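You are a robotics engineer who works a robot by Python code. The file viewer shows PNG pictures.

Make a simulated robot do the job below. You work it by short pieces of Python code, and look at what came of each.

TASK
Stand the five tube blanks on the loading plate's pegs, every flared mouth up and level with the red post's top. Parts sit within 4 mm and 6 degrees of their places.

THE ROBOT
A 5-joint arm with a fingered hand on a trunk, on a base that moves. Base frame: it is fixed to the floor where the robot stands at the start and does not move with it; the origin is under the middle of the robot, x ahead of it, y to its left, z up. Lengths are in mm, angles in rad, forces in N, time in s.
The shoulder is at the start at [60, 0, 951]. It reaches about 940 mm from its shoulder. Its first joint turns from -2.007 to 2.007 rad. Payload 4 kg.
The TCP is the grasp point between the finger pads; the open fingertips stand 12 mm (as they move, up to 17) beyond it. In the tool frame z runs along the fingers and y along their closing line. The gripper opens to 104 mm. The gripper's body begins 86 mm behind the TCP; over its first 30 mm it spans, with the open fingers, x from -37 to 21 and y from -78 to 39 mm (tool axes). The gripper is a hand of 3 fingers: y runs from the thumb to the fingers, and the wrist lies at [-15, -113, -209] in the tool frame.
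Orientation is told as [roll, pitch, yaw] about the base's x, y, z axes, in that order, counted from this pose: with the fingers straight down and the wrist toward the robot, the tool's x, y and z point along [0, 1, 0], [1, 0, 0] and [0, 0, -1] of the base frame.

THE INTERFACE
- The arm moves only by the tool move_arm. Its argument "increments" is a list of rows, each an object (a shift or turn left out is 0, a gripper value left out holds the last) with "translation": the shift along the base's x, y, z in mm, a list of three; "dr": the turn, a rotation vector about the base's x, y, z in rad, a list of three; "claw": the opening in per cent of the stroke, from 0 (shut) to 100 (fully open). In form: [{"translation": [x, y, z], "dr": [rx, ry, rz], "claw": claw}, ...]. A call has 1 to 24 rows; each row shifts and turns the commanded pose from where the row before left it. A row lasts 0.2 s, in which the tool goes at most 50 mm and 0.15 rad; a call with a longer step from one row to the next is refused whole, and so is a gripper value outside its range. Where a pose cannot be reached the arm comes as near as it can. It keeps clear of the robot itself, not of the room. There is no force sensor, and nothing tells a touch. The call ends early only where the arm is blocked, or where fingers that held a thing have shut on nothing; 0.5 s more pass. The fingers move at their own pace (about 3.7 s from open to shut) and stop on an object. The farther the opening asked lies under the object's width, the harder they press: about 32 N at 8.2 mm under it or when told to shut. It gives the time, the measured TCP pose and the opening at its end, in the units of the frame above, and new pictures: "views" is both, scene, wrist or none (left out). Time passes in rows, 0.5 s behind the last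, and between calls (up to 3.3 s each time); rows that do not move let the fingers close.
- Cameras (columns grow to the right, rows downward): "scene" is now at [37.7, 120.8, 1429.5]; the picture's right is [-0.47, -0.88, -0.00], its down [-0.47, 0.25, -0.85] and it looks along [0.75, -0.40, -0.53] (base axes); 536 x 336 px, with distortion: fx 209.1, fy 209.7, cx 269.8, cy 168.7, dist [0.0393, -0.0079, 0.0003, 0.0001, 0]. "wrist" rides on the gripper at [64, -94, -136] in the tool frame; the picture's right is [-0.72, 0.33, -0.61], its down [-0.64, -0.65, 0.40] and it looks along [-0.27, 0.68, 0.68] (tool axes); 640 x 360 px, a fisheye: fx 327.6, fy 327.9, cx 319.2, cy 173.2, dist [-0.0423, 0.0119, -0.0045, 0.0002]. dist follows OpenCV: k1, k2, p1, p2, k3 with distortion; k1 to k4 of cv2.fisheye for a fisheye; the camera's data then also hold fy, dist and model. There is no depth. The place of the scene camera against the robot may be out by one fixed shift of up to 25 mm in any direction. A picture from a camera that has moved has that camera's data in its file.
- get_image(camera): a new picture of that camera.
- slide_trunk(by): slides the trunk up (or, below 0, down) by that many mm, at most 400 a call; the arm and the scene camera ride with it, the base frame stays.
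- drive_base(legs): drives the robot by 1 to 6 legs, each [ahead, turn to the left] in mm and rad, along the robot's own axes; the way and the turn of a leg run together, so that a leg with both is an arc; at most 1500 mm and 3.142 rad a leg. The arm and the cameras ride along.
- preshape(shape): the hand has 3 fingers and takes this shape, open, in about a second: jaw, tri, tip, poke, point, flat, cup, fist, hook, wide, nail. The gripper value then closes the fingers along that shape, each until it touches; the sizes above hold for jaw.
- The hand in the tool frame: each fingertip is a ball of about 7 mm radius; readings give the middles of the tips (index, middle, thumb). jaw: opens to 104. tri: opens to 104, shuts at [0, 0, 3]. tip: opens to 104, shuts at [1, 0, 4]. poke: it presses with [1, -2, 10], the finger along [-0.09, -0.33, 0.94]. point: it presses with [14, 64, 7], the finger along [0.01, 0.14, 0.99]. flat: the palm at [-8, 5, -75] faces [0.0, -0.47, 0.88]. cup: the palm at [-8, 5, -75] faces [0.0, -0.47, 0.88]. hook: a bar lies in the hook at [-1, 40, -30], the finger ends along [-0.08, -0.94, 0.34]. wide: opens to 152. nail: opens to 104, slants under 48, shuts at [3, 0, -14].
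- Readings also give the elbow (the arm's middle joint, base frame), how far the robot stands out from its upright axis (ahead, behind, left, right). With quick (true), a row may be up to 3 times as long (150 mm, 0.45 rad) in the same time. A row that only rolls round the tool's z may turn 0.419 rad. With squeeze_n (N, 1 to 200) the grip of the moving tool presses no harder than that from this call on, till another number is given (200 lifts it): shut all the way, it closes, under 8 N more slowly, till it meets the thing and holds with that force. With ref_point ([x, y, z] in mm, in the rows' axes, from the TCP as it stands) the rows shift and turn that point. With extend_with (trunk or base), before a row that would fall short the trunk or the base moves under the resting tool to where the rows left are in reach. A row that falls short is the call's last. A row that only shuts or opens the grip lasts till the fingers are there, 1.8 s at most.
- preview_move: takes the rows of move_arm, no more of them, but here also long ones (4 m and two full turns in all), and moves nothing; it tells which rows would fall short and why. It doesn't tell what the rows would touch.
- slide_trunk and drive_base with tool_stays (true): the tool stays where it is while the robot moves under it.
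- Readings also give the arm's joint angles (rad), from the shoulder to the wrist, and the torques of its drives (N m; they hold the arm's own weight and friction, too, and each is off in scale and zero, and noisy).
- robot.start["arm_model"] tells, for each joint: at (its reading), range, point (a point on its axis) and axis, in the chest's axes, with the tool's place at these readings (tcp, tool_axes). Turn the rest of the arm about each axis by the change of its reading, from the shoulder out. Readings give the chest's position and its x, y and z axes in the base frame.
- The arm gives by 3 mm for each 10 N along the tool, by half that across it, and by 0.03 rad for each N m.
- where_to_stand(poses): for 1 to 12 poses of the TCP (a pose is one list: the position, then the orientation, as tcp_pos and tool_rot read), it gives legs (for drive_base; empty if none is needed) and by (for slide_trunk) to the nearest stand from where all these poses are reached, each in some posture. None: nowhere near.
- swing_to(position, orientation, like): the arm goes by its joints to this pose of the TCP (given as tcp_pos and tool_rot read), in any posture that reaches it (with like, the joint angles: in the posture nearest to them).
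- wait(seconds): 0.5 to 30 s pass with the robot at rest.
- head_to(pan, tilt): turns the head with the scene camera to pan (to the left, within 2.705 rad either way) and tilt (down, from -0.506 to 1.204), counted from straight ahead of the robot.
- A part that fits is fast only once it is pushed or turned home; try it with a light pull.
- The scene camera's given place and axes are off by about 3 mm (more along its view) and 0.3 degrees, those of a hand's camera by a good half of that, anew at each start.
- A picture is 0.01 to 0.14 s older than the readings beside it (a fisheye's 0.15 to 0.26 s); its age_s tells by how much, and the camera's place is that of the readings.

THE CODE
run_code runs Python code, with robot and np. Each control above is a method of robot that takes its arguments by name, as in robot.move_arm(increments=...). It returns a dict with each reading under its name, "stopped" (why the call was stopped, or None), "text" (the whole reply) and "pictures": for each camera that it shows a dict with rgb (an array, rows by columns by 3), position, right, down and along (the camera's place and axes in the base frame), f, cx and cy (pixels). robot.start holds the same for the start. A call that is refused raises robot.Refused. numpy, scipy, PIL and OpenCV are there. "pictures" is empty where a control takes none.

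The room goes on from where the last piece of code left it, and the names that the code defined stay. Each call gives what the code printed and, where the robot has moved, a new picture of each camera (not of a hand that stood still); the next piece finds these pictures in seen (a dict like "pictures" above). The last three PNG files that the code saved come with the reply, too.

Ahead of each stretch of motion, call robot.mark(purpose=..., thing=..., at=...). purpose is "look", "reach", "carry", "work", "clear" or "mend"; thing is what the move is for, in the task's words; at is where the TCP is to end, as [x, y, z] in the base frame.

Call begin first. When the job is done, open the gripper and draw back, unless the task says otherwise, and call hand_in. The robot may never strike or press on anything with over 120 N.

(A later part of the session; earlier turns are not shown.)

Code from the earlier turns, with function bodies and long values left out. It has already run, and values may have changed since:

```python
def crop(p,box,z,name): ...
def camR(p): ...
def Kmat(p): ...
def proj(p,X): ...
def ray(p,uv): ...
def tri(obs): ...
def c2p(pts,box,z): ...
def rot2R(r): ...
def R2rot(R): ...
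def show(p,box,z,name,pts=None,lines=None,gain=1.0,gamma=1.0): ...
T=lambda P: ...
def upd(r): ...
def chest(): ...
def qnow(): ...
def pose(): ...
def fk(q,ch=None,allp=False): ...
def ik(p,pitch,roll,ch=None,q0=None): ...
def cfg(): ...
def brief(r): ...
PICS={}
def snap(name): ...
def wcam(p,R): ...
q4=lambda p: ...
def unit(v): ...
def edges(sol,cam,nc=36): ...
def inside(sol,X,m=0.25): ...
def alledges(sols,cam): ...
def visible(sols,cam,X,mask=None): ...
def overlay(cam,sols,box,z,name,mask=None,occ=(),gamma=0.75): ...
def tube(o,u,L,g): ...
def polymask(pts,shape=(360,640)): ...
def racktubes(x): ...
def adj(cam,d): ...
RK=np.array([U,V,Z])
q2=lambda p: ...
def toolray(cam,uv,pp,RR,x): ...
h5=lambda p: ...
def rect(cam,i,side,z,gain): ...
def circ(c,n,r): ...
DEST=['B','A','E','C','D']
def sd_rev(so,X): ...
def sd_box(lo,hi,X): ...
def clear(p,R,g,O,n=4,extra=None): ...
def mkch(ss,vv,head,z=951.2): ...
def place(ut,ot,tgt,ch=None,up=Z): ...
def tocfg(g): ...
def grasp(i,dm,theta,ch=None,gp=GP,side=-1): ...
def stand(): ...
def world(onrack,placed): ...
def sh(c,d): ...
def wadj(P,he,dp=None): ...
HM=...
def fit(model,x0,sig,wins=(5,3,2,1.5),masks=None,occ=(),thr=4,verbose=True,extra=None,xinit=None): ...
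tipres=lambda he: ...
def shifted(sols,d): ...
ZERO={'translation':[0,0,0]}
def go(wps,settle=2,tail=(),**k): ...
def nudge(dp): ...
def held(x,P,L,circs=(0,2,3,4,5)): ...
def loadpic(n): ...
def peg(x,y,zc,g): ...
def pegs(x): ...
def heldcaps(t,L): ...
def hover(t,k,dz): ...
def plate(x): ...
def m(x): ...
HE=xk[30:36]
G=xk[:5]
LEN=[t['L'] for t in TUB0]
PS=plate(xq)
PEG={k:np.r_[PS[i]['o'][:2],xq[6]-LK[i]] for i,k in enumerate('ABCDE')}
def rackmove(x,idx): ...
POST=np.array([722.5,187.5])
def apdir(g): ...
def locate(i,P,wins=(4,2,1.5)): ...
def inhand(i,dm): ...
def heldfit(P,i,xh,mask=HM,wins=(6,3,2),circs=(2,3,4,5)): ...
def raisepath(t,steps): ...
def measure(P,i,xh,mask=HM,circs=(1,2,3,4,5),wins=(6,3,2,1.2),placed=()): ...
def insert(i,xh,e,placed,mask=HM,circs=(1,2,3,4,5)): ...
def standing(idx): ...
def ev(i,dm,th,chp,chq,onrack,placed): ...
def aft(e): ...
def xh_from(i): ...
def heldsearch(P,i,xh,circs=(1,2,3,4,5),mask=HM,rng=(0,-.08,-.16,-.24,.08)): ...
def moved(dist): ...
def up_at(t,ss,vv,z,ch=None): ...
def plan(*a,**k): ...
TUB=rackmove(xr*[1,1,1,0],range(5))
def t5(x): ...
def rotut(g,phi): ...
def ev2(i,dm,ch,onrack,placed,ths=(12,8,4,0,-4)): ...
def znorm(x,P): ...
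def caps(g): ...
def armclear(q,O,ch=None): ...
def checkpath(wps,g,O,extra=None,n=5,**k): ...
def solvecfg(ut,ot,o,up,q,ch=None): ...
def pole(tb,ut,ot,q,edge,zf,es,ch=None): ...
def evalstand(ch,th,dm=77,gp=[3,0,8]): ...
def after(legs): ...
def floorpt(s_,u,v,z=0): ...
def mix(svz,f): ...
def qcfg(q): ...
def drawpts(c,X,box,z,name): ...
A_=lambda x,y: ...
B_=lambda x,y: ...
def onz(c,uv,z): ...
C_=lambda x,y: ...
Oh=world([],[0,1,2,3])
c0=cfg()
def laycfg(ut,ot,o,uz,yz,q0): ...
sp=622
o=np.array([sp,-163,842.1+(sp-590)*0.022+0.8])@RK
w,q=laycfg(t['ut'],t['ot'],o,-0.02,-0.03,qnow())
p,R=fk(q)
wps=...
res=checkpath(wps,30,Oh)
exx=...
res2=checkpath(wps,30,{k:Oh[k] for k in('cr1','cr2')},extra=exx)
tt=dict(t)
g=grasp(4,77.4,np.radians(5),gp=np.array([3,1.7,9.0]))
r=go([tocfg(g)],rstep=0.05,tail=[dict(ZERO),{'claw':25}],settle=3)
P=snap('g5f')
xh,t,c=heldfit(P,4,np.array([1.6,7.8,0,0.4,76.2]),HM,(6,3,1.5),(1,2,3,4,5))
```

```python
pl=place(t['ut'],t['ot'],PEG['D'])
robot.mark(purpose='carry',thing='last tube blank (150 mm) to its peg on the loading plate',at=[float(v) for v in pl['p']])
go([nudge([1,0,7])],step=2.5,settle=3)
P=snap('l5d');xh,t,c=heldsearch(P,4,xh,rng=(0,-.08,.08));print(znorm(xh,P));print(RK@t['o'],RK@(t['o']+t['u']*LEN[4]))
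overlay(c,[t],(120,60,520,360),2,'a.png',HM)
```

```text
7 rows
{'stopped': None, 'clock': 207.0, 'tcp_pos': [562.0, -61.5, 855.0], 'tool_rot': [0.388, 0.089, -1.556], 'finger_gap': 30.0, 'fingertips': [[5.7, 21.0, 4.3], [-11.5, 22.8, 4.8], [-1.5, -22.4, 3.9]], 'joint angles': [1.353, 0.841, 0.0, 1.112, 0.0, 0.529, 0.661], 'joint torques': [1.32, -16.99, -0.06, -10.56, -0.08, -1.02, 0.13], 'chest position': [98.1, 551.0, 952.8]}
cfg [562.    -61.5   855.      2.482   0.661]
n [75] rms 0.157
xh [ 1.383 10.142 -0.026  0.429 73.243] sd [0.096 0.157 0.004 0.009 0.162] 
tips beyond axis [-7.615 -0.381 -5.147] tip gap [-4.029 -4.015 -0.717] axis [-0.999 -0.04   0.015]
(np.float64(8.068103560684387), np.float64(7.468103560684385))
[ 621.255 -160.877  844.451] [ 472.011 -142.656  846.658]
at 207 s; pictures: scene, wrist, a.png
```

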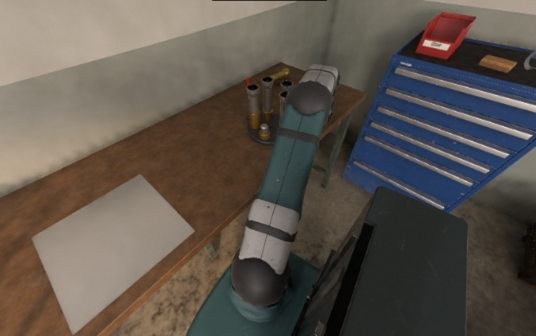

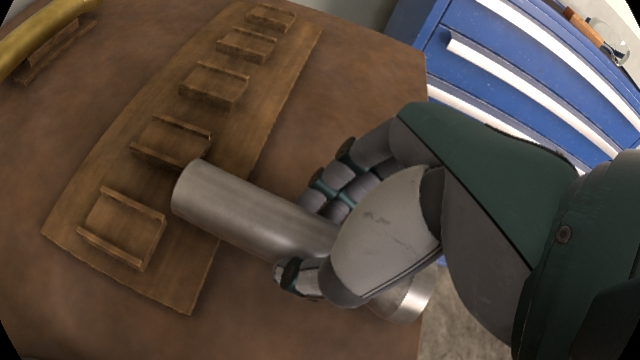

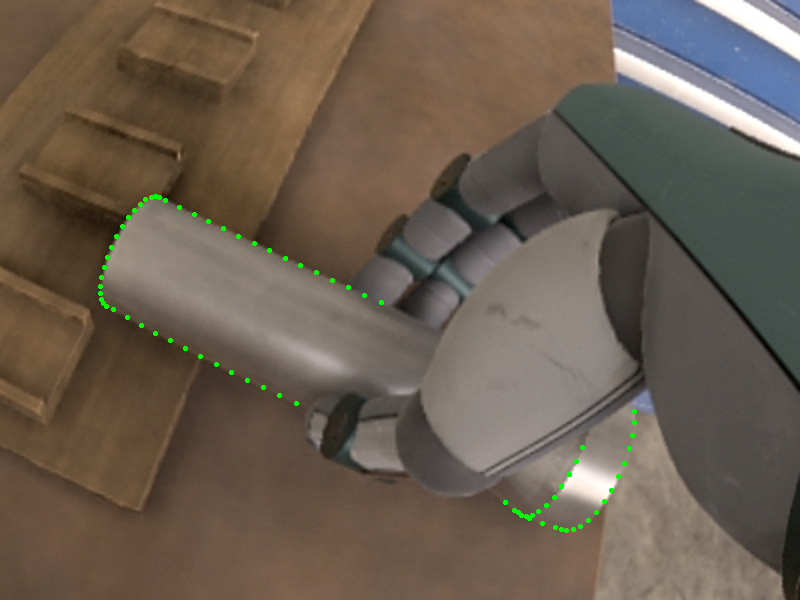

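```python
P=snap('l5e');x,t,c=heldfit(P,4,xh,HM,(3,2,1.2),(1,2,3,4,5));print(znorm(x,P))
r=upd(robot.wait(seconds=2));brief(r)
P=snap('l5f');x,t,c=heldfit(P,4,xh,HM,(3,2,1.2),(1,2,3,4,5));print(znorm(x,P))
c0=cfg();ex=heldcaps(t,LEN[4])
for tgt in [(560,-160,900),(560,-160,930),(560,-150,960),(540,-150,960),(590,-150,980),(510,-150,900),(510,-150,930)]:
    w=up_at(t,*tgt);print(tgt,w)
    checkpath([sh(c0,[0,0,45]),w],30,Oh,extra=ex,start=sh(c0,[0,0,30]),n=5);print(plan.bad)
```

```text
n [75] rms 0.156
xh [ 1.386 10.194 -0.026  0.427 73.202] sd [0.098 0.157 0.004 0.009 0.161] 
tips beyond axis [-7.658 -0.448 -5.2  ] tip gap [-4.016 -4.022 -0.702] axis [-0.999 -0.04   0.013]
(np.float64(8.115621457133386), np.float64(7.515621457133386))
{'stopped': None, 'clock': 209.0, 'tcp_pos': [562.0, -61.5, 854.9], 'tool_rot': [0.388, 0.089, -1.556], 'finger_gap': 30.1, 'fingertips': [[5.7, 21.0, 4.3], [-11.5, 22.8, 4.8], [-1.5, -22.4, 3.9]], 'joint angles': [1.354, 0.841, 0.0, 1.112, 0.0, 0.529, 0.661], 'joint torques': [1.48, -16.85, -0.12, -10.75, -0.03, -1.03, 0.13], 'chest position': [98.1, 551.0, 952.8]}
n [74] rms 0.204
xh [ 1.371 10.175 -0.012  0.42  73.365] sd [0.104 0.173 0.005 0.009 0.175] 
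tips beyond axis [-7.623 -0.507 -5.206] tip gap [-4.046 -3.839 -0.758] axis [-1.    -0.027  0.008]
(np.float64(8.118209147481092), np.float64(7.518209147481093))
(560, -160, 900) [577.531 -58.597 977.287   1.878  -1.315]
[(6.2, 'T3@', 'cam', [573.0, -59.0, 976.0]), (25.6, 'T4@', 'wrist', [578.0, -59.0, 977.0]), (30.4, 'cr2', 'held', [562.0, -62.0, 893.0]), (31.2, 'cr1', 'held', [562.0, -62.0, 893.0]), (39.8, 'rackbase', 'held', [562.0, -62.0, 893.0])]
0
(560, -160, 930) [ 577.531  -58.597 1007.287    1.878   -1.315]
[(17.5, 'T3@', 'cam', [575.0, -59.0, 1006.0]), (30.4, 'cr2', 'held', [562.0, -62.0, 893.0]), (31.2, 'cr1', 'held', [562.0, -62.0, 893.0]), (39.7, 'rackbase', 'held', [562.0, -62.0, 893.0]), (41.4, 'T4@', 'palm', [578.0, -59.0, 1007.0])]
0
(560, -150, 960) [ 575.869  -48.732 1037.287    1.878   -1.315]
[(30.0, 'T3@', 'cam', [575.0, -49.0, 1037.0]), (30.4, 'cr2', 'held', [562.0, -62.0, 893.0]), (31.2, 'cr1', 'held', [562.0, -62.0, 893.0]), (39.8, 'rackbase', 'held', [562.0, -62.0, 893.0]), (44.9, 'table', 'held', [562.0, -62.0, 893.0])]
0
(540, -150, 960) [ 556.354  -51.922 1037.287    1.878   -1.315]
[(30.4, 'cr2', 'held', [562.0, -62.0, 893.0]), (31.2, 'cr1', 'held', [562.0, -62.0, 893.0]), (39.7, 'rackbase', 'held', [562.0, -62.0, 893.0]), (39.8, 'T3@', 'cam', [557.0, -53.0, 1037.0]), (44.8, 'table', 'held', [562.0, -62.0, 893.0])]
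0
(590, -150, 980) [ 605.154  -43.955 1057.287    1.878   -1.315]
[(30.3, 'T3@', 'cam', [605.0, -44.0, 1057.0]), (30.4, 'cr2', 'held', [562.0, -62.0, 893.0]), (31.2, 'cr1', 'held', [562.0, -62.0, 893.0]), (39.8, 'rackbase', 'held', [562.0, -62.0, 893.0]), (44.9, 'table', 'held', [562.0, -62.0, 893.0])]
0
(510, -150, 900) [527.09  -56.717 977.287   1.878  -1.315]
[(20.6, 'T3@', 'cam', [538.0, -58.0, 975.0]), (30.4, 'cr2', 'held', [562.0, -62.0, 893.0]), (31.2, 'cr1', 'held', [562.0, -62.0, 893.0]), (39.8, 'rackbase', 'held', [562.0, -62.0, 893.0]), (44.9, 'table', 'held', [562.0, -62.0, 893.0])]
0
(510, -150, 930) [ 527.09   -56.717 1007.287    1.878   -1.315]
[(30.4, 'cr2', 'held', [562.0, -62.0, 893.0]), (31.2, 'cr1', 'held', [562.0, -62.0, 893.0]), (35.6, 'T3@', 'cam', [536.0, -58.0, 1005.0]), (39.8, 'rackbase', 'held', [562.0, -62.0, 893.0]), (44.9, 'table', 'held', [562.0, -62.0, 893.0])]
0
at 209 s; pictures: scene, wrist
```

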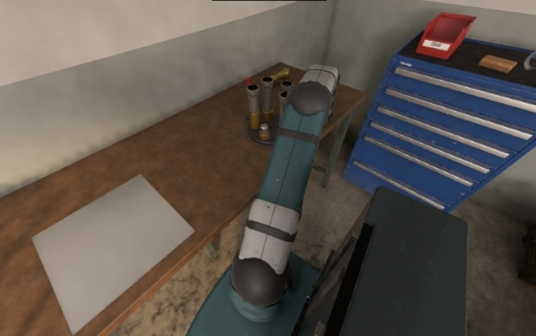

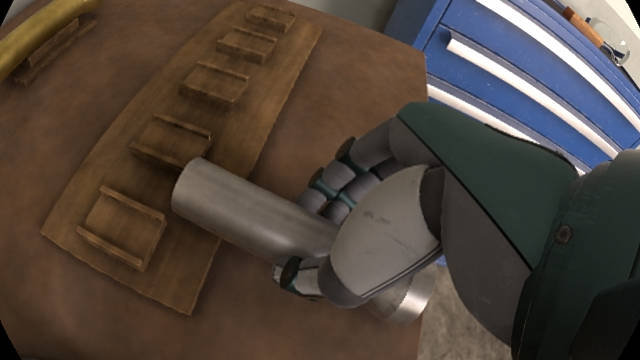

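```python
xh=x.copy();wU=up_at(t,580,-160,960);n_=unit(np.cross(t['ut'],[0,1,0]));n_*=np.sign(n_[2])
def via(svz,fr,fp): return np.r_[np.array(svz,float)@RK,c0[3]+(wU[3]-c0[3])*fp,c0[4]+(wU[4]-c0[4])*fr]
print(RK@c0[:3])
wps=[via([547,-152,868],.05,.06),via([556,-160,895],.25,.3),via([566,-168,940],.5,.55),via([574,-168,995],.78,.8),wU]
_,pth=plan(wps,step=20,rstep=.2,ease=False)
for p,R,q in pth: print((RK@p).round(),'end',(RK@(p+R@t['ot'])).round(),'axis',(RK@R@t['ut']).round(2),'outward g %.2f'%(-(R@n_)[2]),clear(p,R,30,Oh,2,ex),min(armclear(q,Oh)))
print()
wc=[up_at(t,600,-95,1022),up_at(t,612,-30,1030),up_at(t,620,60,1026),up_at(t,609,120,990),up_at(t,604,133,940),tocfg(hover(t,'D',47))]
checkpath(wc,30,Oh,extra=ex,start=wU,n=7);print(plan.bad)
_,pth=plan(wc,start=wU);print(np.array([q for _,_,q in pth]).min(0),np.array([q for _,_,q in pth]).max(0))
```

```text
[ 544.843 -150.905  854.9  ]
[ 548. -153.  873.] end [ 625. -155.  858.] axis [-1.    0.01  0.07] outward g 1.00 [(6.8, 'cr1', 'held'), (12.5, 'cr2', 'held')] (71.1, 'T3@', 'arm')
[ 552. -157.  885.] end [ 627. -150.  863.] axis [-0.98 -0.11  0.17] outward g 0.98 [(9.6, 'cr1', 'held'), (16.5, 'T4@', 'cam')] (69.6, 'T3@', 'arm')
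[ 556. -160.  897.] end [ 627. -147.  867.] axis [-0.94 -0.22  0.28] outward g 0.94 [(6.4, 'T4@', 'cam'), (13.6, 'cr1', 'held')] (68.5, 'T3@', 'arm')
[ 560. -164.  912.] end [ 625. -146.  873.] axis [-0.87 -0.3   0.4 ] outward g 0.88 [(2.2, 'T4@', 'cam'), (21.2, 'cr1', 'held')] (69.4, 'T3@', 'arm')
[ 564. -167.  930.] end [ 622. -146.  882.] axis [-0.77 -0.34  0.53] outward g 0.80 [(2.1, 'T4@', 'cam'), (30.8, 'cr1', 'held')] (71.6, 'T3@', 'arm')
[ 567. -168.  947.] end [ 616. -147.  891.] axis [-0.66 -0.36  0.65] outward g 0.70 [(5.2, 'T4@', 'cam'), (24.8, 'T3@', 'cam')] (73.5, 'T3@', 'arm')
[ 570. -168.  965.] end [ 610. -150.  901.] axis [-0.54 -0.34  0.77] outward g 0.58 [(11.9, 'T4@', 'cam'), (19.2, 'T3@', 'cam')] (76.0, 'T3@', 'arm')
[ 573. -168.  984.] end [ 602. -154.  913.] axis [-0.4  -0.3   0.87] outward g 0.44 [(17.6, 'T3@', 'cam'), (20.8, 'T4@', 'cam')] (78.1, 'T3@', 'arm')
[ 575. -167. 1002.] end [ 594. -159.  927.] axis [-0.27 -0.22  0.94] outward g 0.30 [(19.6, 'T3@', 'cam'), (30.9, 'T4@', 'cam')] (79.5, 'T3@', 'arm')
[ 578. -160. 1020.] end [ 586. -161.  943.] axis [-0.13 -0.12  0.99] outward g 0.14 [(21.6, 'T3@', 'cam'), (42.1, 'T4@', 'cam')] (79.4, 'T3@', 'arm')
[ 580. -151. 1037.] end [ 580. -160.  960.] axis [ 0. -0.  1.] outward g 0.00 [(25.3, 'T3@', 'cam'), (53.6, 'T4@', 'cam')] (79.2, 'T3@', 'arm')

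[(4.0, 'D', 'held', [571.0, 237.0, 981.0]), (11.5, 'T4@', 'held', [604.0, 131.0, 1106.0]), (24.4, 'T3@', 'held', [590.0, 198.0, 1092.0]), (25.6, 'T2@', 'held', [585.0, 211.0, 1084.0]), (29.2, 'T1@', 'held', [602.0, 147.0, 1105.0]), (40.0, 'A', 'held', [571.0, 237.0, 981.0]), (58.6, 'E', 'held', [571.0, 237.0, 981.0])]
0
[ 0.929 -0.115  1.425 -0.455 -1.315] [ 1.216  0.493  2.349  0.009 -1.315]
at 209 s; pictures: none, as the robot has not moved
```

```python
wU=up_at(t,572,-180,965)
wps=[via([547,-155,869],.04,.06),via([552,-177,898],.22,.3),via([558,-196,945],.5,.55),via([566,-192,1000],.78,.8),wU]
_,pth=plan(wps,step=20,rstep=.2,ease=False)
for p,R,q in pth: print((RK@p).round(),'end',(RK@(p+R@t['ot'])).round(),q[2].round(2),'outward g %.2f'%(-(R@n_)[2]),clear(p,R,30,Oh,2,ex),min(armclear(q,Oh)))
print(plan.bad)
rows,_=plan(wps,step=9,rstep=0.085);print(len(rows));print([round(float(np.linalg.norm(r_['translation'])),1) for r_ in rows])
```

```text
[ 548. -157.  872.] end [ 624. -162.  859.] 1.1 outward g 1.00 [(9.2, 'cr2', 'held'), (11.2, 'cr1', 'held')] (72.8, 'T3@', 'arm')
[ 550. -167.  886.] end [ 625. -165.  867.] 1.09 outward g 0.99 [(14.4, 'cr2', 'held'), (20.0, 'cr1', 'held')] (75.1, 'T3@', 'arm')
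[ 552. -177.  899.] end [ 625. -168.  872.] 1.07 outward g 0.96 [(19.2, 'cr2', 'held'), (24.2, 'T4@', 'cam')] (76.6, 'T3@', 'arm')
[ 554. -185.  913.] end [ 622. -171.  878.] 1.05 outward g 0.91 [(20.4, 'T4@', 'cam'), (25.7, 'cr2', 'held')] (79.4, 'T3@', 'arm')
[ 556. -192.  927.] end [ 618. -174.  884.] 1.03 outward g 0.84 [(18.7, 'T4@', 'cam'), (33.0, 'cr2', 'held')] (82.4, 'T3@', 'arm')
[ 558. -196.  943.] end [ 612. -176.  891.] 1.03 outward g 0.75 [(17.8, 'T4@', 'cam'), (41.7, 'cr2', 'held')] (85.0, 'T3@', 'arm')
[ 560. -196.  959.] end [ 606. -176.  899.] 1.06 outward g 0.65 [(18.7, 'T4@', 'cam'), (49.9, 'T3@', 'cam')] (87.1, 'T3@', 'arm')
[ 563. -195.  976.] end [ 599. -178.  910.] 1.1 outward g 0.53 [(22.9, 'T4@', 'cam'), (44.7, 'T3@', 'cam')] (89.4, 'T3@', 'arm')
[ 565. -193.  994.] end [ 592. -181.  922.] 1.14 outward g 0.40 [(29.8, 'T4@', 'cam'), (42.3, 'T3@', 'cam')] (91.1, 'T3@', 'arm')
[ 567. -189. 1011.] end [ 585. -183.  935.] 1.19 outward g 0.27 [(38.4, 'T4@', 'cam'), (42.0, 'T3@', 'cam')] (91.1, 'T3@', 'arm')
[ 570. -181. 1027.] end [ 578. -182.  950.] 1.26 outward g 0.13 [(41.6, 'T3@', 'cam'), (47.5, 'T4@', 'cam')] (88.9, 'T3@', 'arm')
[ 573. -171. 1042.] end [ 572. -180.  965.] 1.34 outward g 0.00 [(42.6, 'T3@', 'cam'), (57.1, 'T4@', 'cam')] (86.9, 'T3@', 'arm')
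0
27
[4.5, 8.9, 8.8, 8.2, 7.6, 7.3, 7.3, 7.5, 7.5, 7.5, 7.4, 7.3, 7.2, 7.2, 7.5, 7.8, 8.0, 8.1, 8.1, 8.1, 8.0, 8.0, 8.4, 8.7, 8.9, 8.9, 4.4]
at 209 s; pictures: none, as the robot has not moved
```

```python
rows,_=plan(wps,step=11,rstep=0.105)
def frac(r_,f): return {k:(np.array(v)*f).tolist() for k,v in r_.items()}
def addr(a,b): return {k:(np.array(a[k])+np.array(b[k])).tolist() for k in a}
def soft(rows): return [frac(rows[0],.45),addr(frac(rows[0],.55),frac(rows[1],.25)),frac(rows[1],.75)]+rows[2:]
rows=soft(rows);print(len(rows))
res=checkpath(wps,30,Oh)
if plan.bad==0 and min(res.values())>14 and len(rows)<=24:
    r=upd(robot.move_arm(increments=rows+[dict(ZERO)]*(24-len(rows))));brief(r)
    P=snap('u5');x,t,c=heldsearch(P,4,xh,rng=(0,-.08,.08));print(znorm(x,P))
    overlay(c,[t],(120,60,520,360),2,'a.png',HM)
```

```text
23
[(17.7, 'T4@', 'cam', [583.0, -104.0, 948.0]), (29.4, 'table', 'middle', [563.0, -63.0, 862.0]), (41.4, 'T3@', 'cam', [592.0, -89.0, 1025.0]), (44.2, 'rackbase', 'index', [563.0, -63.0, 862.0]), (68.4, 'cr2', 'index', [563.0, -63.0, 862.0])]
{'stopped': None, 'clock': 214.3, 'tcp_pos': [592.9, -76.6, 1043.6], 'tool_rot': [-1.172, -0.01, -0.052], 'finger_gap': 28.3, 'fingertips': [[7.3, 21.8, 4.0], [-11.4, 21.6, 4.2], [-0.8, -22.5, 3.6]], 'joint angles': [1.248, 0.572, 0.0, 1.326, 0.0, -0.019, -1.316], 'joint torques': [1.58, -15.03, -0.42, -11.51, -0.01, -1.5, 0.04], 'chest position': [98.1, 551.1, 952.8]}
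n [75] rms 0.24
xh [ 1.51  11.937  0.003  0.434 73.789] sd [0.08  0.156 0.004 0.008 0.173] 
tips beyond axis [-10.187  -2.559  -7.329] tip gap [-2.437 -4.845 -0.039] axis [-0.012  0.011  1.   ]
(np.float64(9.671373104362745), np.float64(9.096373104362746))
at 214 s; pictures: scene, wrist, a.png
```

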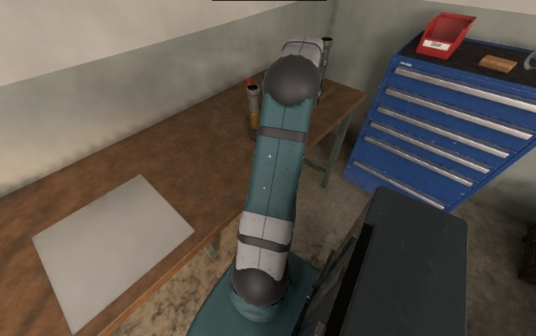

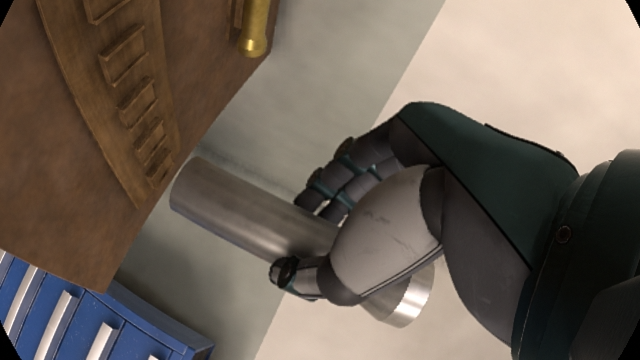

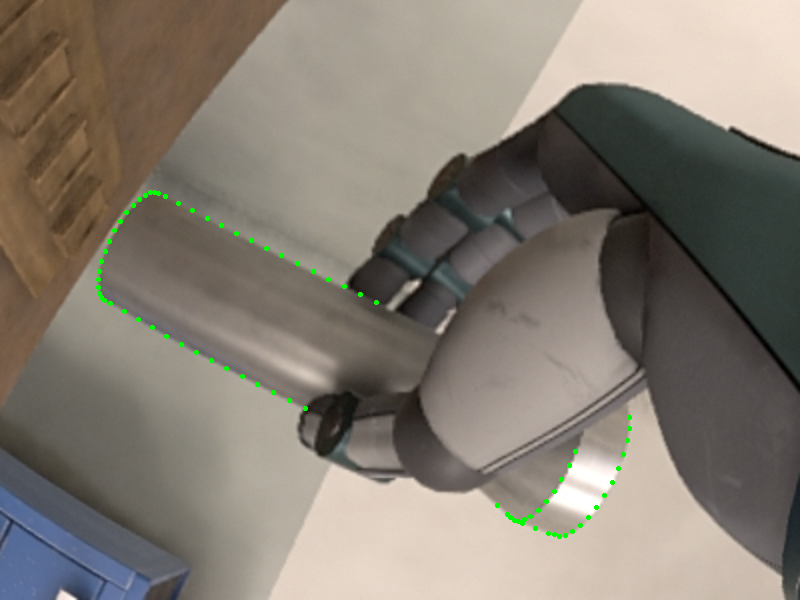

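```python
P=snap('u5b');x2,t,c=heldfit(P,4,x,HM,(3,2,1.2),(1,2,3,4,5));print(znorm(x2,P))
xm=np.array([1.2,10.6,-0.005,0.43,73.7]);tm=held(xm,P,LEN[4],(1,2,3,4,5));ex=heldcaps(tm,LEN[4])
wc=[up_at(tm,594,-105,1014),up_at(tm,610,-35,1029),up_at(tm,620,55,1027),up_at(tm,610,120,990),up_at(tm,604,133,940),tocfg(hover(tm,'D',46))]
res=checkpath(wc,30,Oh,extra=ex,n=7);print(plan.bad)
rows,_=plan(wc,step=15);rows=soft(rows);print(len(rows))
rows,_=plan(wc,step=20);rows=soft(rows);print(len(rows))
```

```text
n [75] rms 0.245
xh [ 1.501 11.943  0.004  0.436 73.833] sd [0.081 0.16  0.004 0.008 0.176] 
tips beyond axis [-10.2    -2.538  -7.327] tip gap [-2.426 -4.826 -0.052] axis [-0.013  0.013  1.   ]
(np.float64(9.692225092383604), np.float64(9.117225092383604))
[(3.0, 'D', 'held', [571.0, 238.0, 981.0]), (11.0, 'T4@', 'held', [603.0, 134.0, 1106.0]), (24.8, 'T2@', 'held', [588.0, 207.0, 1087.0]), (24.8, 'T3@', 'held', [590.0, 201.0, 1091.0]), (29.5, 'T1@', 'held', [602.0, 142.0, 1106.0]), (39.9, 'A', 'held', [571.0, 238.0, 981.0]), (58.0, 'E', 'held', [571.0, 238.0, 981.0])]
0
31
24
at 214 s; pictures: none, as the robot has not moved
```

```python
wc=wc[:4]+[up_at(tm,604,133,938)]
res=checkpath(wc,30,Oh,extra=ex,n=4)
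rows,_=plan(wc,step=18.3);rows=soft(rows);print(len(rows))
if plan.bad==0 and len(rows)<=24:
    r=upd(robot.move_arm(increments=rows+[dict(ZERO)]*(24-len(rows))));brief(r)
```

```text
[(11.1, 'T4@', 'held', [603.0, 129.0, 1106.0]), (24.7, 'T2@', 'held', [587.0, 210.0, 1085.0]), (24.9, 'T3@', 'held', [591.0, 197.0, 1094.0]), (29.4, 'T1@', 'held', [602.0, 145.0, 1106.0])]
24
{'stopped': None, 'clock': 220.1, 'tcp_pos': [570.6, 237.0, 1016.1], 'tool_rot': [-1.165, -0.004, 0.265], 'finger_gap': 29.6, 'fingertips': [[6.0, 21.0, 3.5], [-11.4, 21.6, 4.2], [-0.8, -22.5, 3.6]], 'joint angles': [0.93, -0.087, 0.0, 2.29, 0.0, -0.314, -1.316], 'joint torques': [1.62, -6.68, -0.33, -10.55, 0.0, -1.46, 0.01], 'chest position': [98.1, 551.2, 952.8]}
at 220 s; pictures: scene, wrist
```

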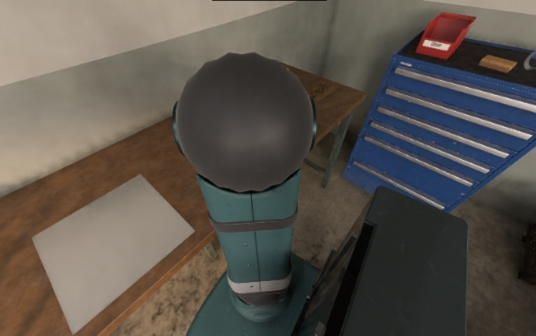

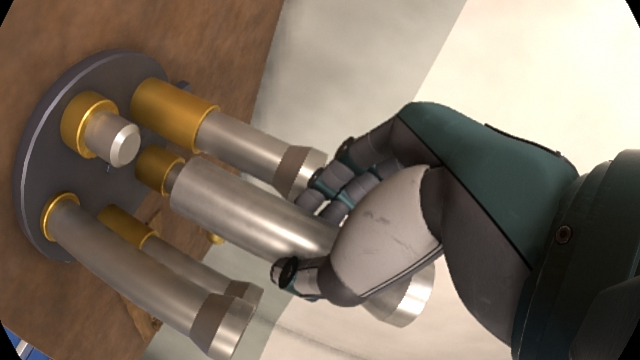

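```python
P=snap('h5');x,t,d,c=measure(P,4,xm,placed=[0,1,2,3],wins=(4,2,1.2));print(znorm(x,P))
overlay(c,[t]+shifted(PS,d),(20,0,460,360),2,'b.png',HM)
xa=0.5*x+0.5*xm;ta=held(xa,P,LEN[4],(1,2,3,4,5))
w=tocfg(place(ta['ut'],ta['ot'],PEG['D']+d+[0,0,37]));print(w-cfg())
res=checkpath([w],30,Oh)
if plan.bad==0 and np.abs((w-cfg())[:2]).max()<6 and min(res.values())>12:
    go([w],step=9,settle=3)
    P=snap('h5b');x,t,d,c=measure(P,4,xa,placed=[0,1,2,3],wins=(4,2,1.2));print(znorm(x,P))
    overlay(c,[t]+shifted(PS,d),(70,80,290,260),4,'a.png',HM)
```

```text
n [75] rms 0.22
xh [-0.242 10.993 -0.009  0.413 71.705] sd [0.081 0.143 0.004 0.008 0.156] 
tips beyond axis [-9.216 -1.928 -6.528] tip gap [-1.957 -3.316 -1.909] axis [ 0.008 -0.013  1.   ]
n [227] rms 0.178
peg shift [-1.    -0.009  0.929] [0.149 0.155 0.162] tube end - seat [-1.487 -0.555 82.064] axis [ 0.008 -0.013  1.   ]
(np.float64(11.35670219545862), np.float64(10.381702195458619))
[  0.222   1.108 -44.209  -0.007  -0.001]
[(31.0, 'T2@', 'middle', [571.0, 238.0, 994.0]), (40.7, 'T3@', 'thumb', [571.0, 237.0, 1009.0]), (51.8, 'A', 'index', [571.0, 238.0, 972.0]), (68.7, 'D', 'index', [571.0, 238.0, 972.0]), (90.5, 'T1@', 'middle', [571.0, 237.0, 1001.0])]
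9 rows
{'stopped': None, 'clock': 222.0, 'tcp_pos': [571.7, 237.9, 971.3], 'tool_rot': [-1.17, -0.008, 0.266], 'finger_gap': 29.6, 'fingertips': [[6.0, 21.0, 3.5], [-11.4, 21.6, 4.2], [-0.8, -22.5, 3.6]], 'joint angles': [0.929, -0.002, 0.0, 2.356, 0.0, -0.471, -1.314], 'joint torques': [1.53, -7.67, -0.21, -9.6, -0.01, -1.46, 0.01], 'chest position': [98.1, 551.2, 952.8]}
cfg [571.7   237.9   971.3     1.883  -1.314]
n [73] rms 0.22
xh [-0.588  9.798 -0.009  0.412 73.188] sd [0.087 0.157 0.004 0.008 0.169] 
tips beyond axis [-8.109 -0.83  -5.425] tip gap [-2.047 -3.035 -2.535] axis [ 0.003 -0.009  1.   ]
n [171] rms 0.233
peg shift [-0.669  1.596 -0.504] [0.156 0.164 0.134] tube end - seat [-0.95  -0.521 37.723] axis [ 0.003 -0.009  1.   ]
(np.float64(10.680227995926739), np.float64(9.705227995926737))
at 222 s; pictures: scene, wrist, b.png, a.png
```

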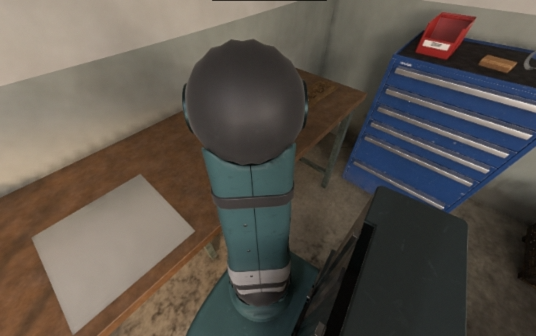

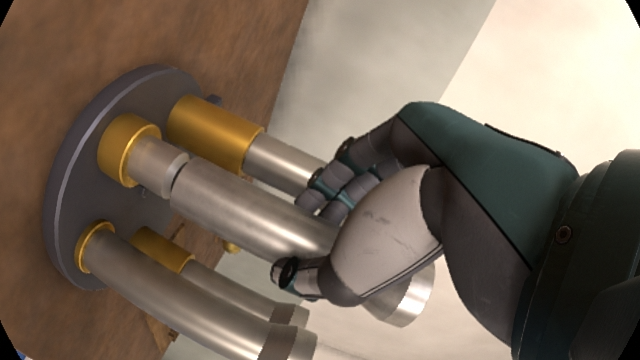

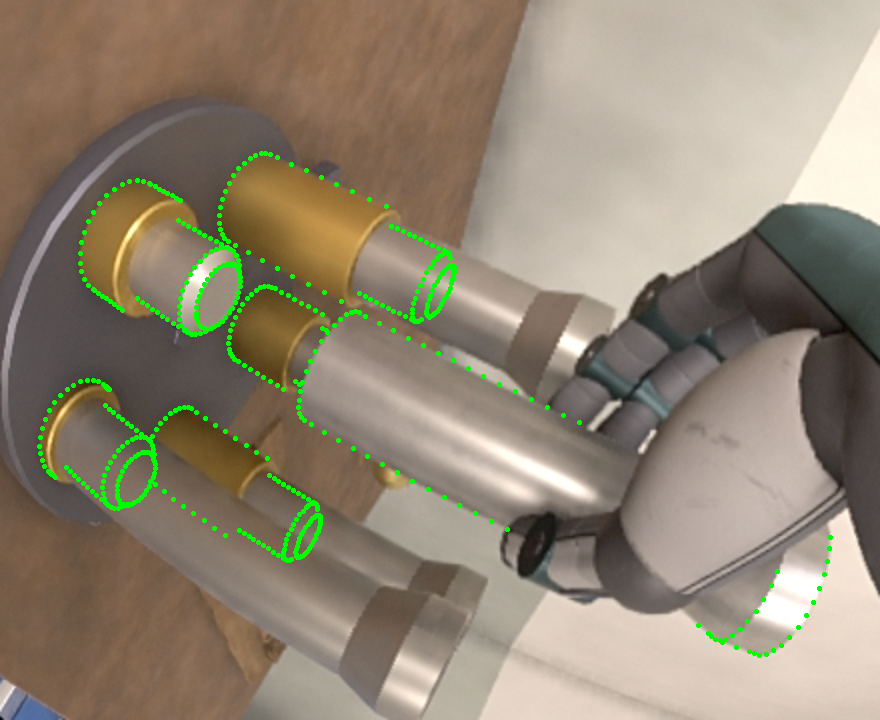

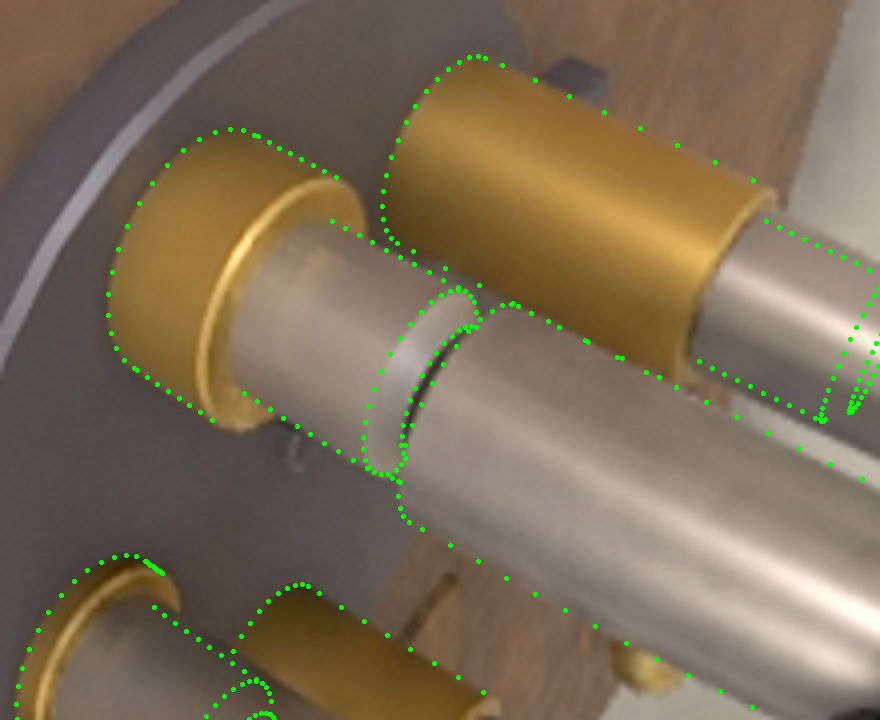

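```python
xh,t,c=insert(4,x,t['o']-PEG['D']-d,[0,1,2,3])
overlay(c,[t]+shifted(PS,d),(20,0,460,360),2,'a.png',HM)
```

```text
5 rows
{'stopped': None, 'clock': 223.3, 'tcp_pos': [571.8, 238.8, 960.3], 'tool_rot': [-1.17, -0.01, 0.266], 'finger_gap': 29.5, 'fingertips': [[6.0, 21.0, 3.5], [-11.4, 21.6, 4.2], [-0.8, -22.5, 3.6]], 'joint angles': [0.927, 0.024, 0.0, 2.368, 0.0, -0.511, -1.314], 'joint torques': [1.42, -7.56, -0.16, -9.56, -0.05, -1.43, -0.04], 'chest position': [98.1, 551.2, 952.8]}
cfg [571.8   238.8   960.3     1.881  -1.314]
n [71] rms 0.291
xh [ 0.105 11.445  0.01   0.443 71.364] sd [0.11  0.212 0.004 0.009 0.22 ] 
tips beyond axis [-9.695 -2.001 -6.847] tip gap [-2.117 -3.43  -1.546] axis [-0.022  0.011  1.   ]
8 rows
{'stopped': None, 'clock': 225.0, 'tcp_pos': [571.8, 239.3, 935.7], 'tool_rot': [-1.17, -0.01, 0.268], 'finger_gap': 28.3, 'fingertips': [[6.0, 21.0, 3.5], [-10.7, 22.8, 2.8], [-0.9, -22.9, 3.6]], 'joint angles': [0.927, 0.086, 0.0, 2.393, 0.0, -0.595, -1.312], 'joint torques': [1.69, -8.5, -0.17, -8.74, -0.05, -1.39, -0.02], 'chest position': [98.2, 551.2, 952.8]}
cfg [571.8   239.3   935.7     1.884  -1.312]
n [72] rms 0.328
xh [-0.597  9.797 -0.009  0.444 75.868] sd [0.093 0.182 0.005 0.01  0.196] 
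tips beyond axis [-8.191 -2.048 -5.297] tip gap [-2.012 -1.752 -2.182] axis [-0.006  0.016  1.   ]
end - seat [-0.821  0.559 -1.054]
at 225 s; pictures: scene, wrist, a.png
```

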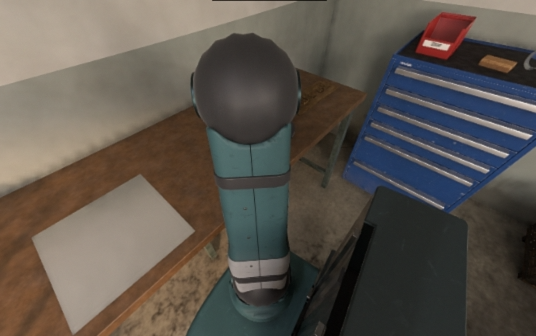

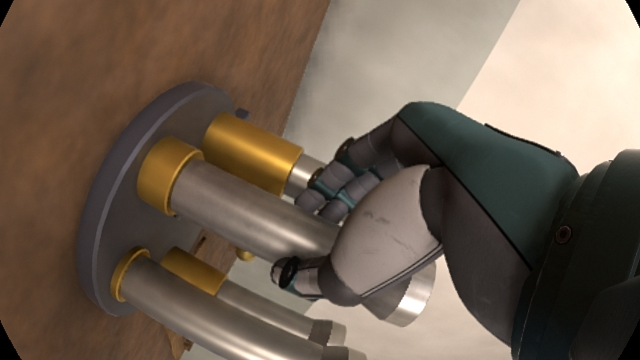

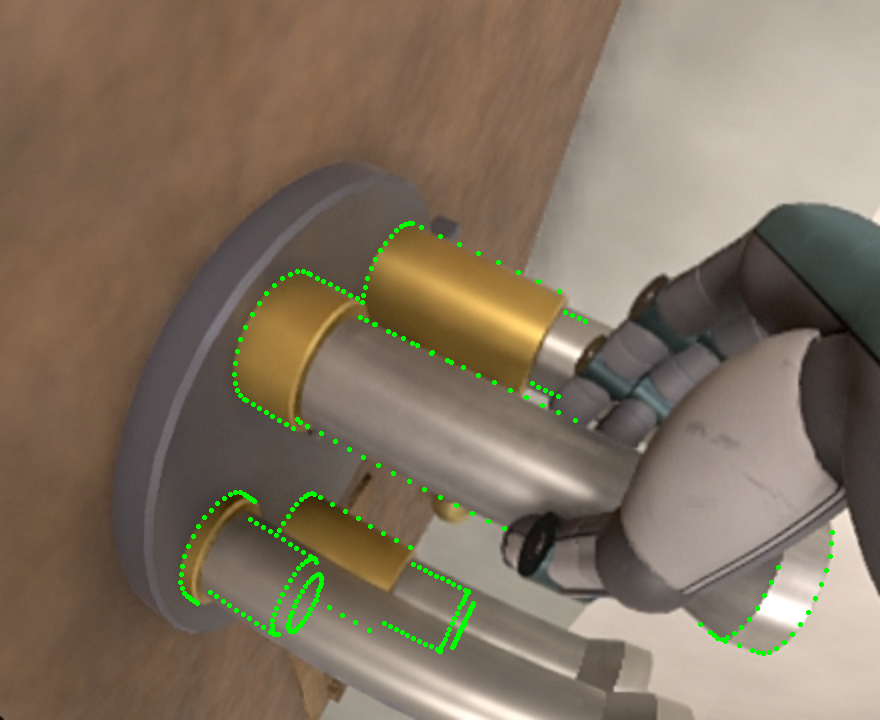

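```python
Oa=world([],[0,1,2,3,4]);c0=cfg();p,R=pose();back=-unit(np.r_[R[:2,2],0]);print(RK@back)
wps=[sh(c0,back*26+[0,0,25]),sh(c0,back*58+[0,0,52]),np.r_[np.array([670,290,1020.])@RK,c0[3:]]]
res=checkpath(wps,55,Oa);print(plan.bad)
rows,pth=plan(wps,step=24,claw=53);print(pth[-1][2],clear(pth[-1][0],pth[-1][1],55,Oa,2))
pv=robot.preview_move(increments=rows);print(pv['text'][:80])
if plan.bad==0 and min(res.values())>6 and pv['text'].startswith('every'):
    robot.mark(purpose='clear',thing='last tube blank (150 mm) on its peg',at=[float(v) for v in wps[-1][:3]])
    r=upd(robot.move_arm(increments=[{'claw':53}]+rows+[dict(ZERO)]));brief(r)
```

```text
[-0.111  0.994  0.   ]
[(10.2, 'T5@', 'middle', [570.0, 245.0, 941.0]), (31.1, 'T2@', 'middle', [570.0, 245.0, 941.0]), (36.4, 'A', 'middle', [570.0, 245.0, 941.0]), (44.5, 'D', 'index', [570.0, 245.0, 941.0]), (49.4, 'T3@', 'thumb', [570.0, 245.0, 941.0])]
0
[ 0.616 -0.212  2.409 -0.313 -1.312] [(113.5, 'T5@', 'thumb'), (139.1, 'T2@', 'thumb')]
every row is in reach
fingertips at the last pose, as now bent (base frame): [[6
{'stopped': None, 'clock': 228.7, 'tcp_pos': [614.4, 394.3, 1019.7], 'tool_rot': [-1.174, -0.004, 0.582], 'finger_gap': 55.6, 'fingertips': [[6.3, 33.7, 5.1], [-11.1, 34.9, 3.6], [0.6, -35.7, 2.5]], 'joint angles': [0.616, -0.215, 0.0, 2.41, 0.0, -0.316, -1.321], 'joint torques': [1.16, -3.86, -0.04, -9.22, -0.02, -0.94, 0.09], 'chest position': [98.0, 551.4, 952.8]}
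at 229 s; pictures: scene, wrist
```

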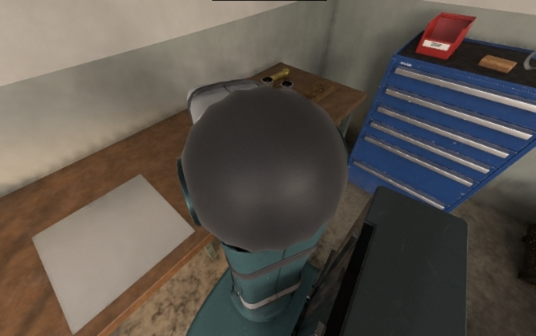

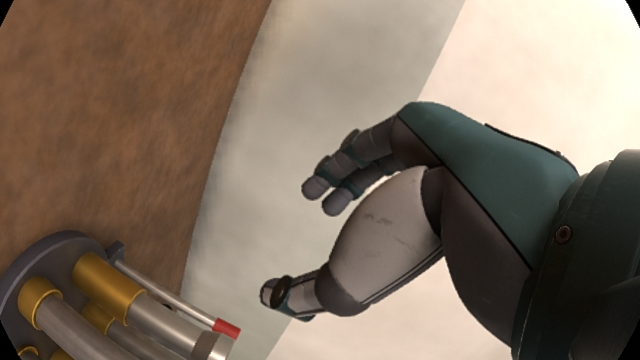

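```python
P=snap('end');S5=standing(range(5))
def chk(nm,idx,extra_occ=()):
    c=wadj(PICS[nm],HE);placed=[j for j in range(5) if j!=4 or nm in('end','ins')]
    d=fit(lambda d:[(c,shifted(PS,d))],[0,0,0],[2,2,1],wins=(4,2.5,1.5),masks=[HM],occ=standing(placed)+list(extra_occ),verbose=False)
    for j in idx:
        mk=lambda x:tube(PEG[DEST[j]]+d+[0,0,x[0]],unit(np.array([x[1],x[2],1])),LEN[j],G)
        x=fit(lambda x:[(c,[mk(x)])],[0,0,0],[5,.03,.03],wins=(4,2.5,1.5),masks=[HM],occ=shifted(standing([k for k in placed if k!=j]),d)+list(extra_occ),verbose=False)
        print(nm,DEST[j],'mouth z %.1f'%(PEG[DEST[j]][2]+x[0]+LEN[j]),'+-%.1f'%fit.sd[0],'tilt deg %.1f'%np.degrees(np.hypot(x[1],x[2])))
    return c,d
chk('r3',[0,1,2]);chk('h5',[1,2,3],[held(xa,PICS['h5'],LEN[4])]);chk('ins',[4]);c,d=chk('end',[1,4])
ring=np.array([np.r_[POST+8*np.array([np.cos(a),np.sin(a)]),1006]+d for a in np.linspace(0,6.28,14)])
X,_=alledges(shifted(S5,d),c);X=X[visible(shifted(S5,d),c,X,HM)]
show(c,(0,220,260,360),5,'a.png',pts=np.vstack([X,ring]),gamma=.8)
show(c,(0,220,260,360),5,'b.png',gamma=.8)
```

```text
r3 B mouth z 1006.9 +-0.1 tilt deg 0.3
r3 A mouth z 1007.0 +-0.1 tilt deg 0.4
r3 E mouth z 1006.9 +-0.1 tilt deg 0.5
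h5 A mouth z 1005.8 +-0.2 tilt deg 3.2
h5 E mouth z 1006.4 +-0.1 tilt deg 1.3
h5 C mouth z 1007.1 +-0.1 tilt deg 0.3
ins D mouth z 1008.0 +-0.1 tilt deg 1.4
end A mouth z 1007.2 +-0.1 tilt deg 0.3
end D mouth z 1006.3 +-0.4 tilt deg 2.3
at 229 s; pictures: a.png, b.png
```

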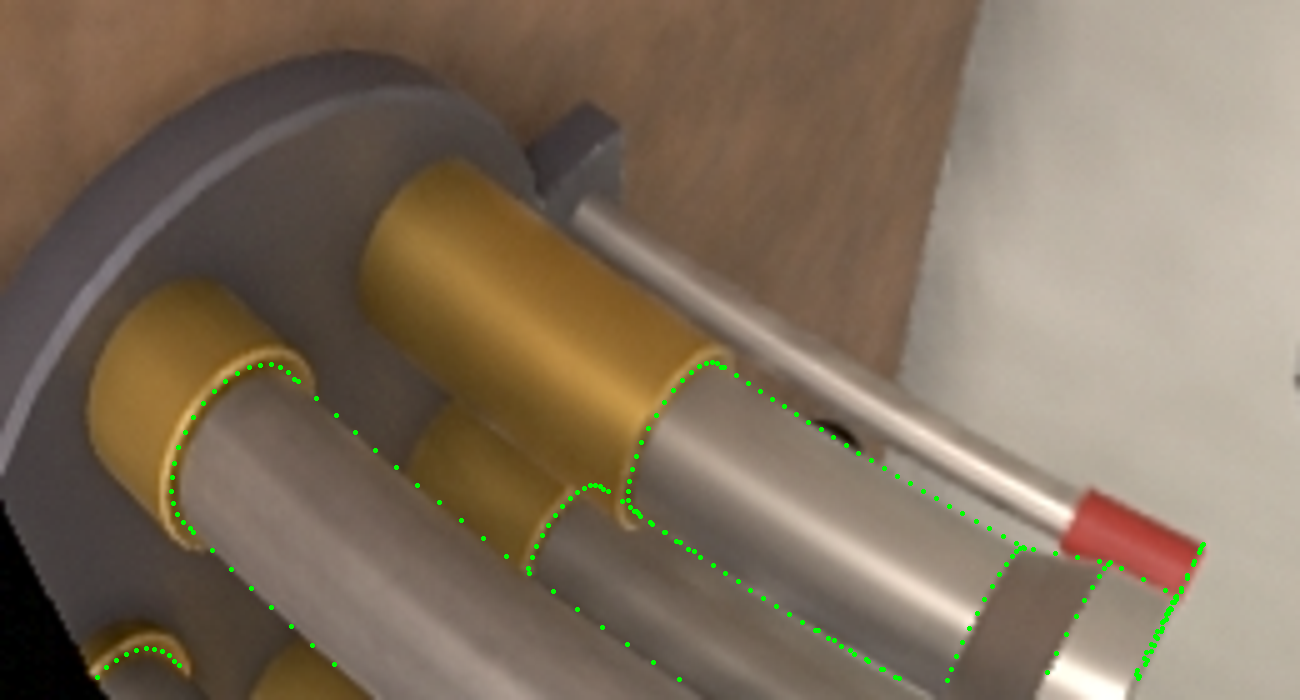

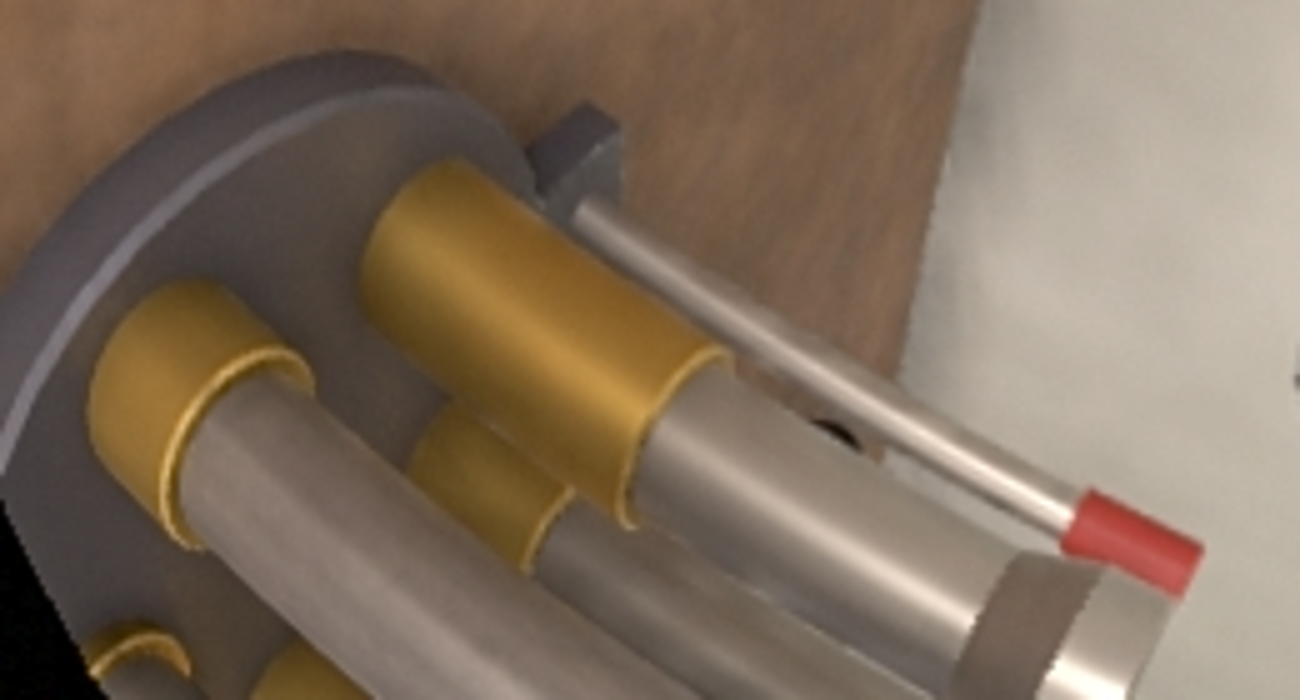

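Request:
hand_in()

```text
Handed in.
```

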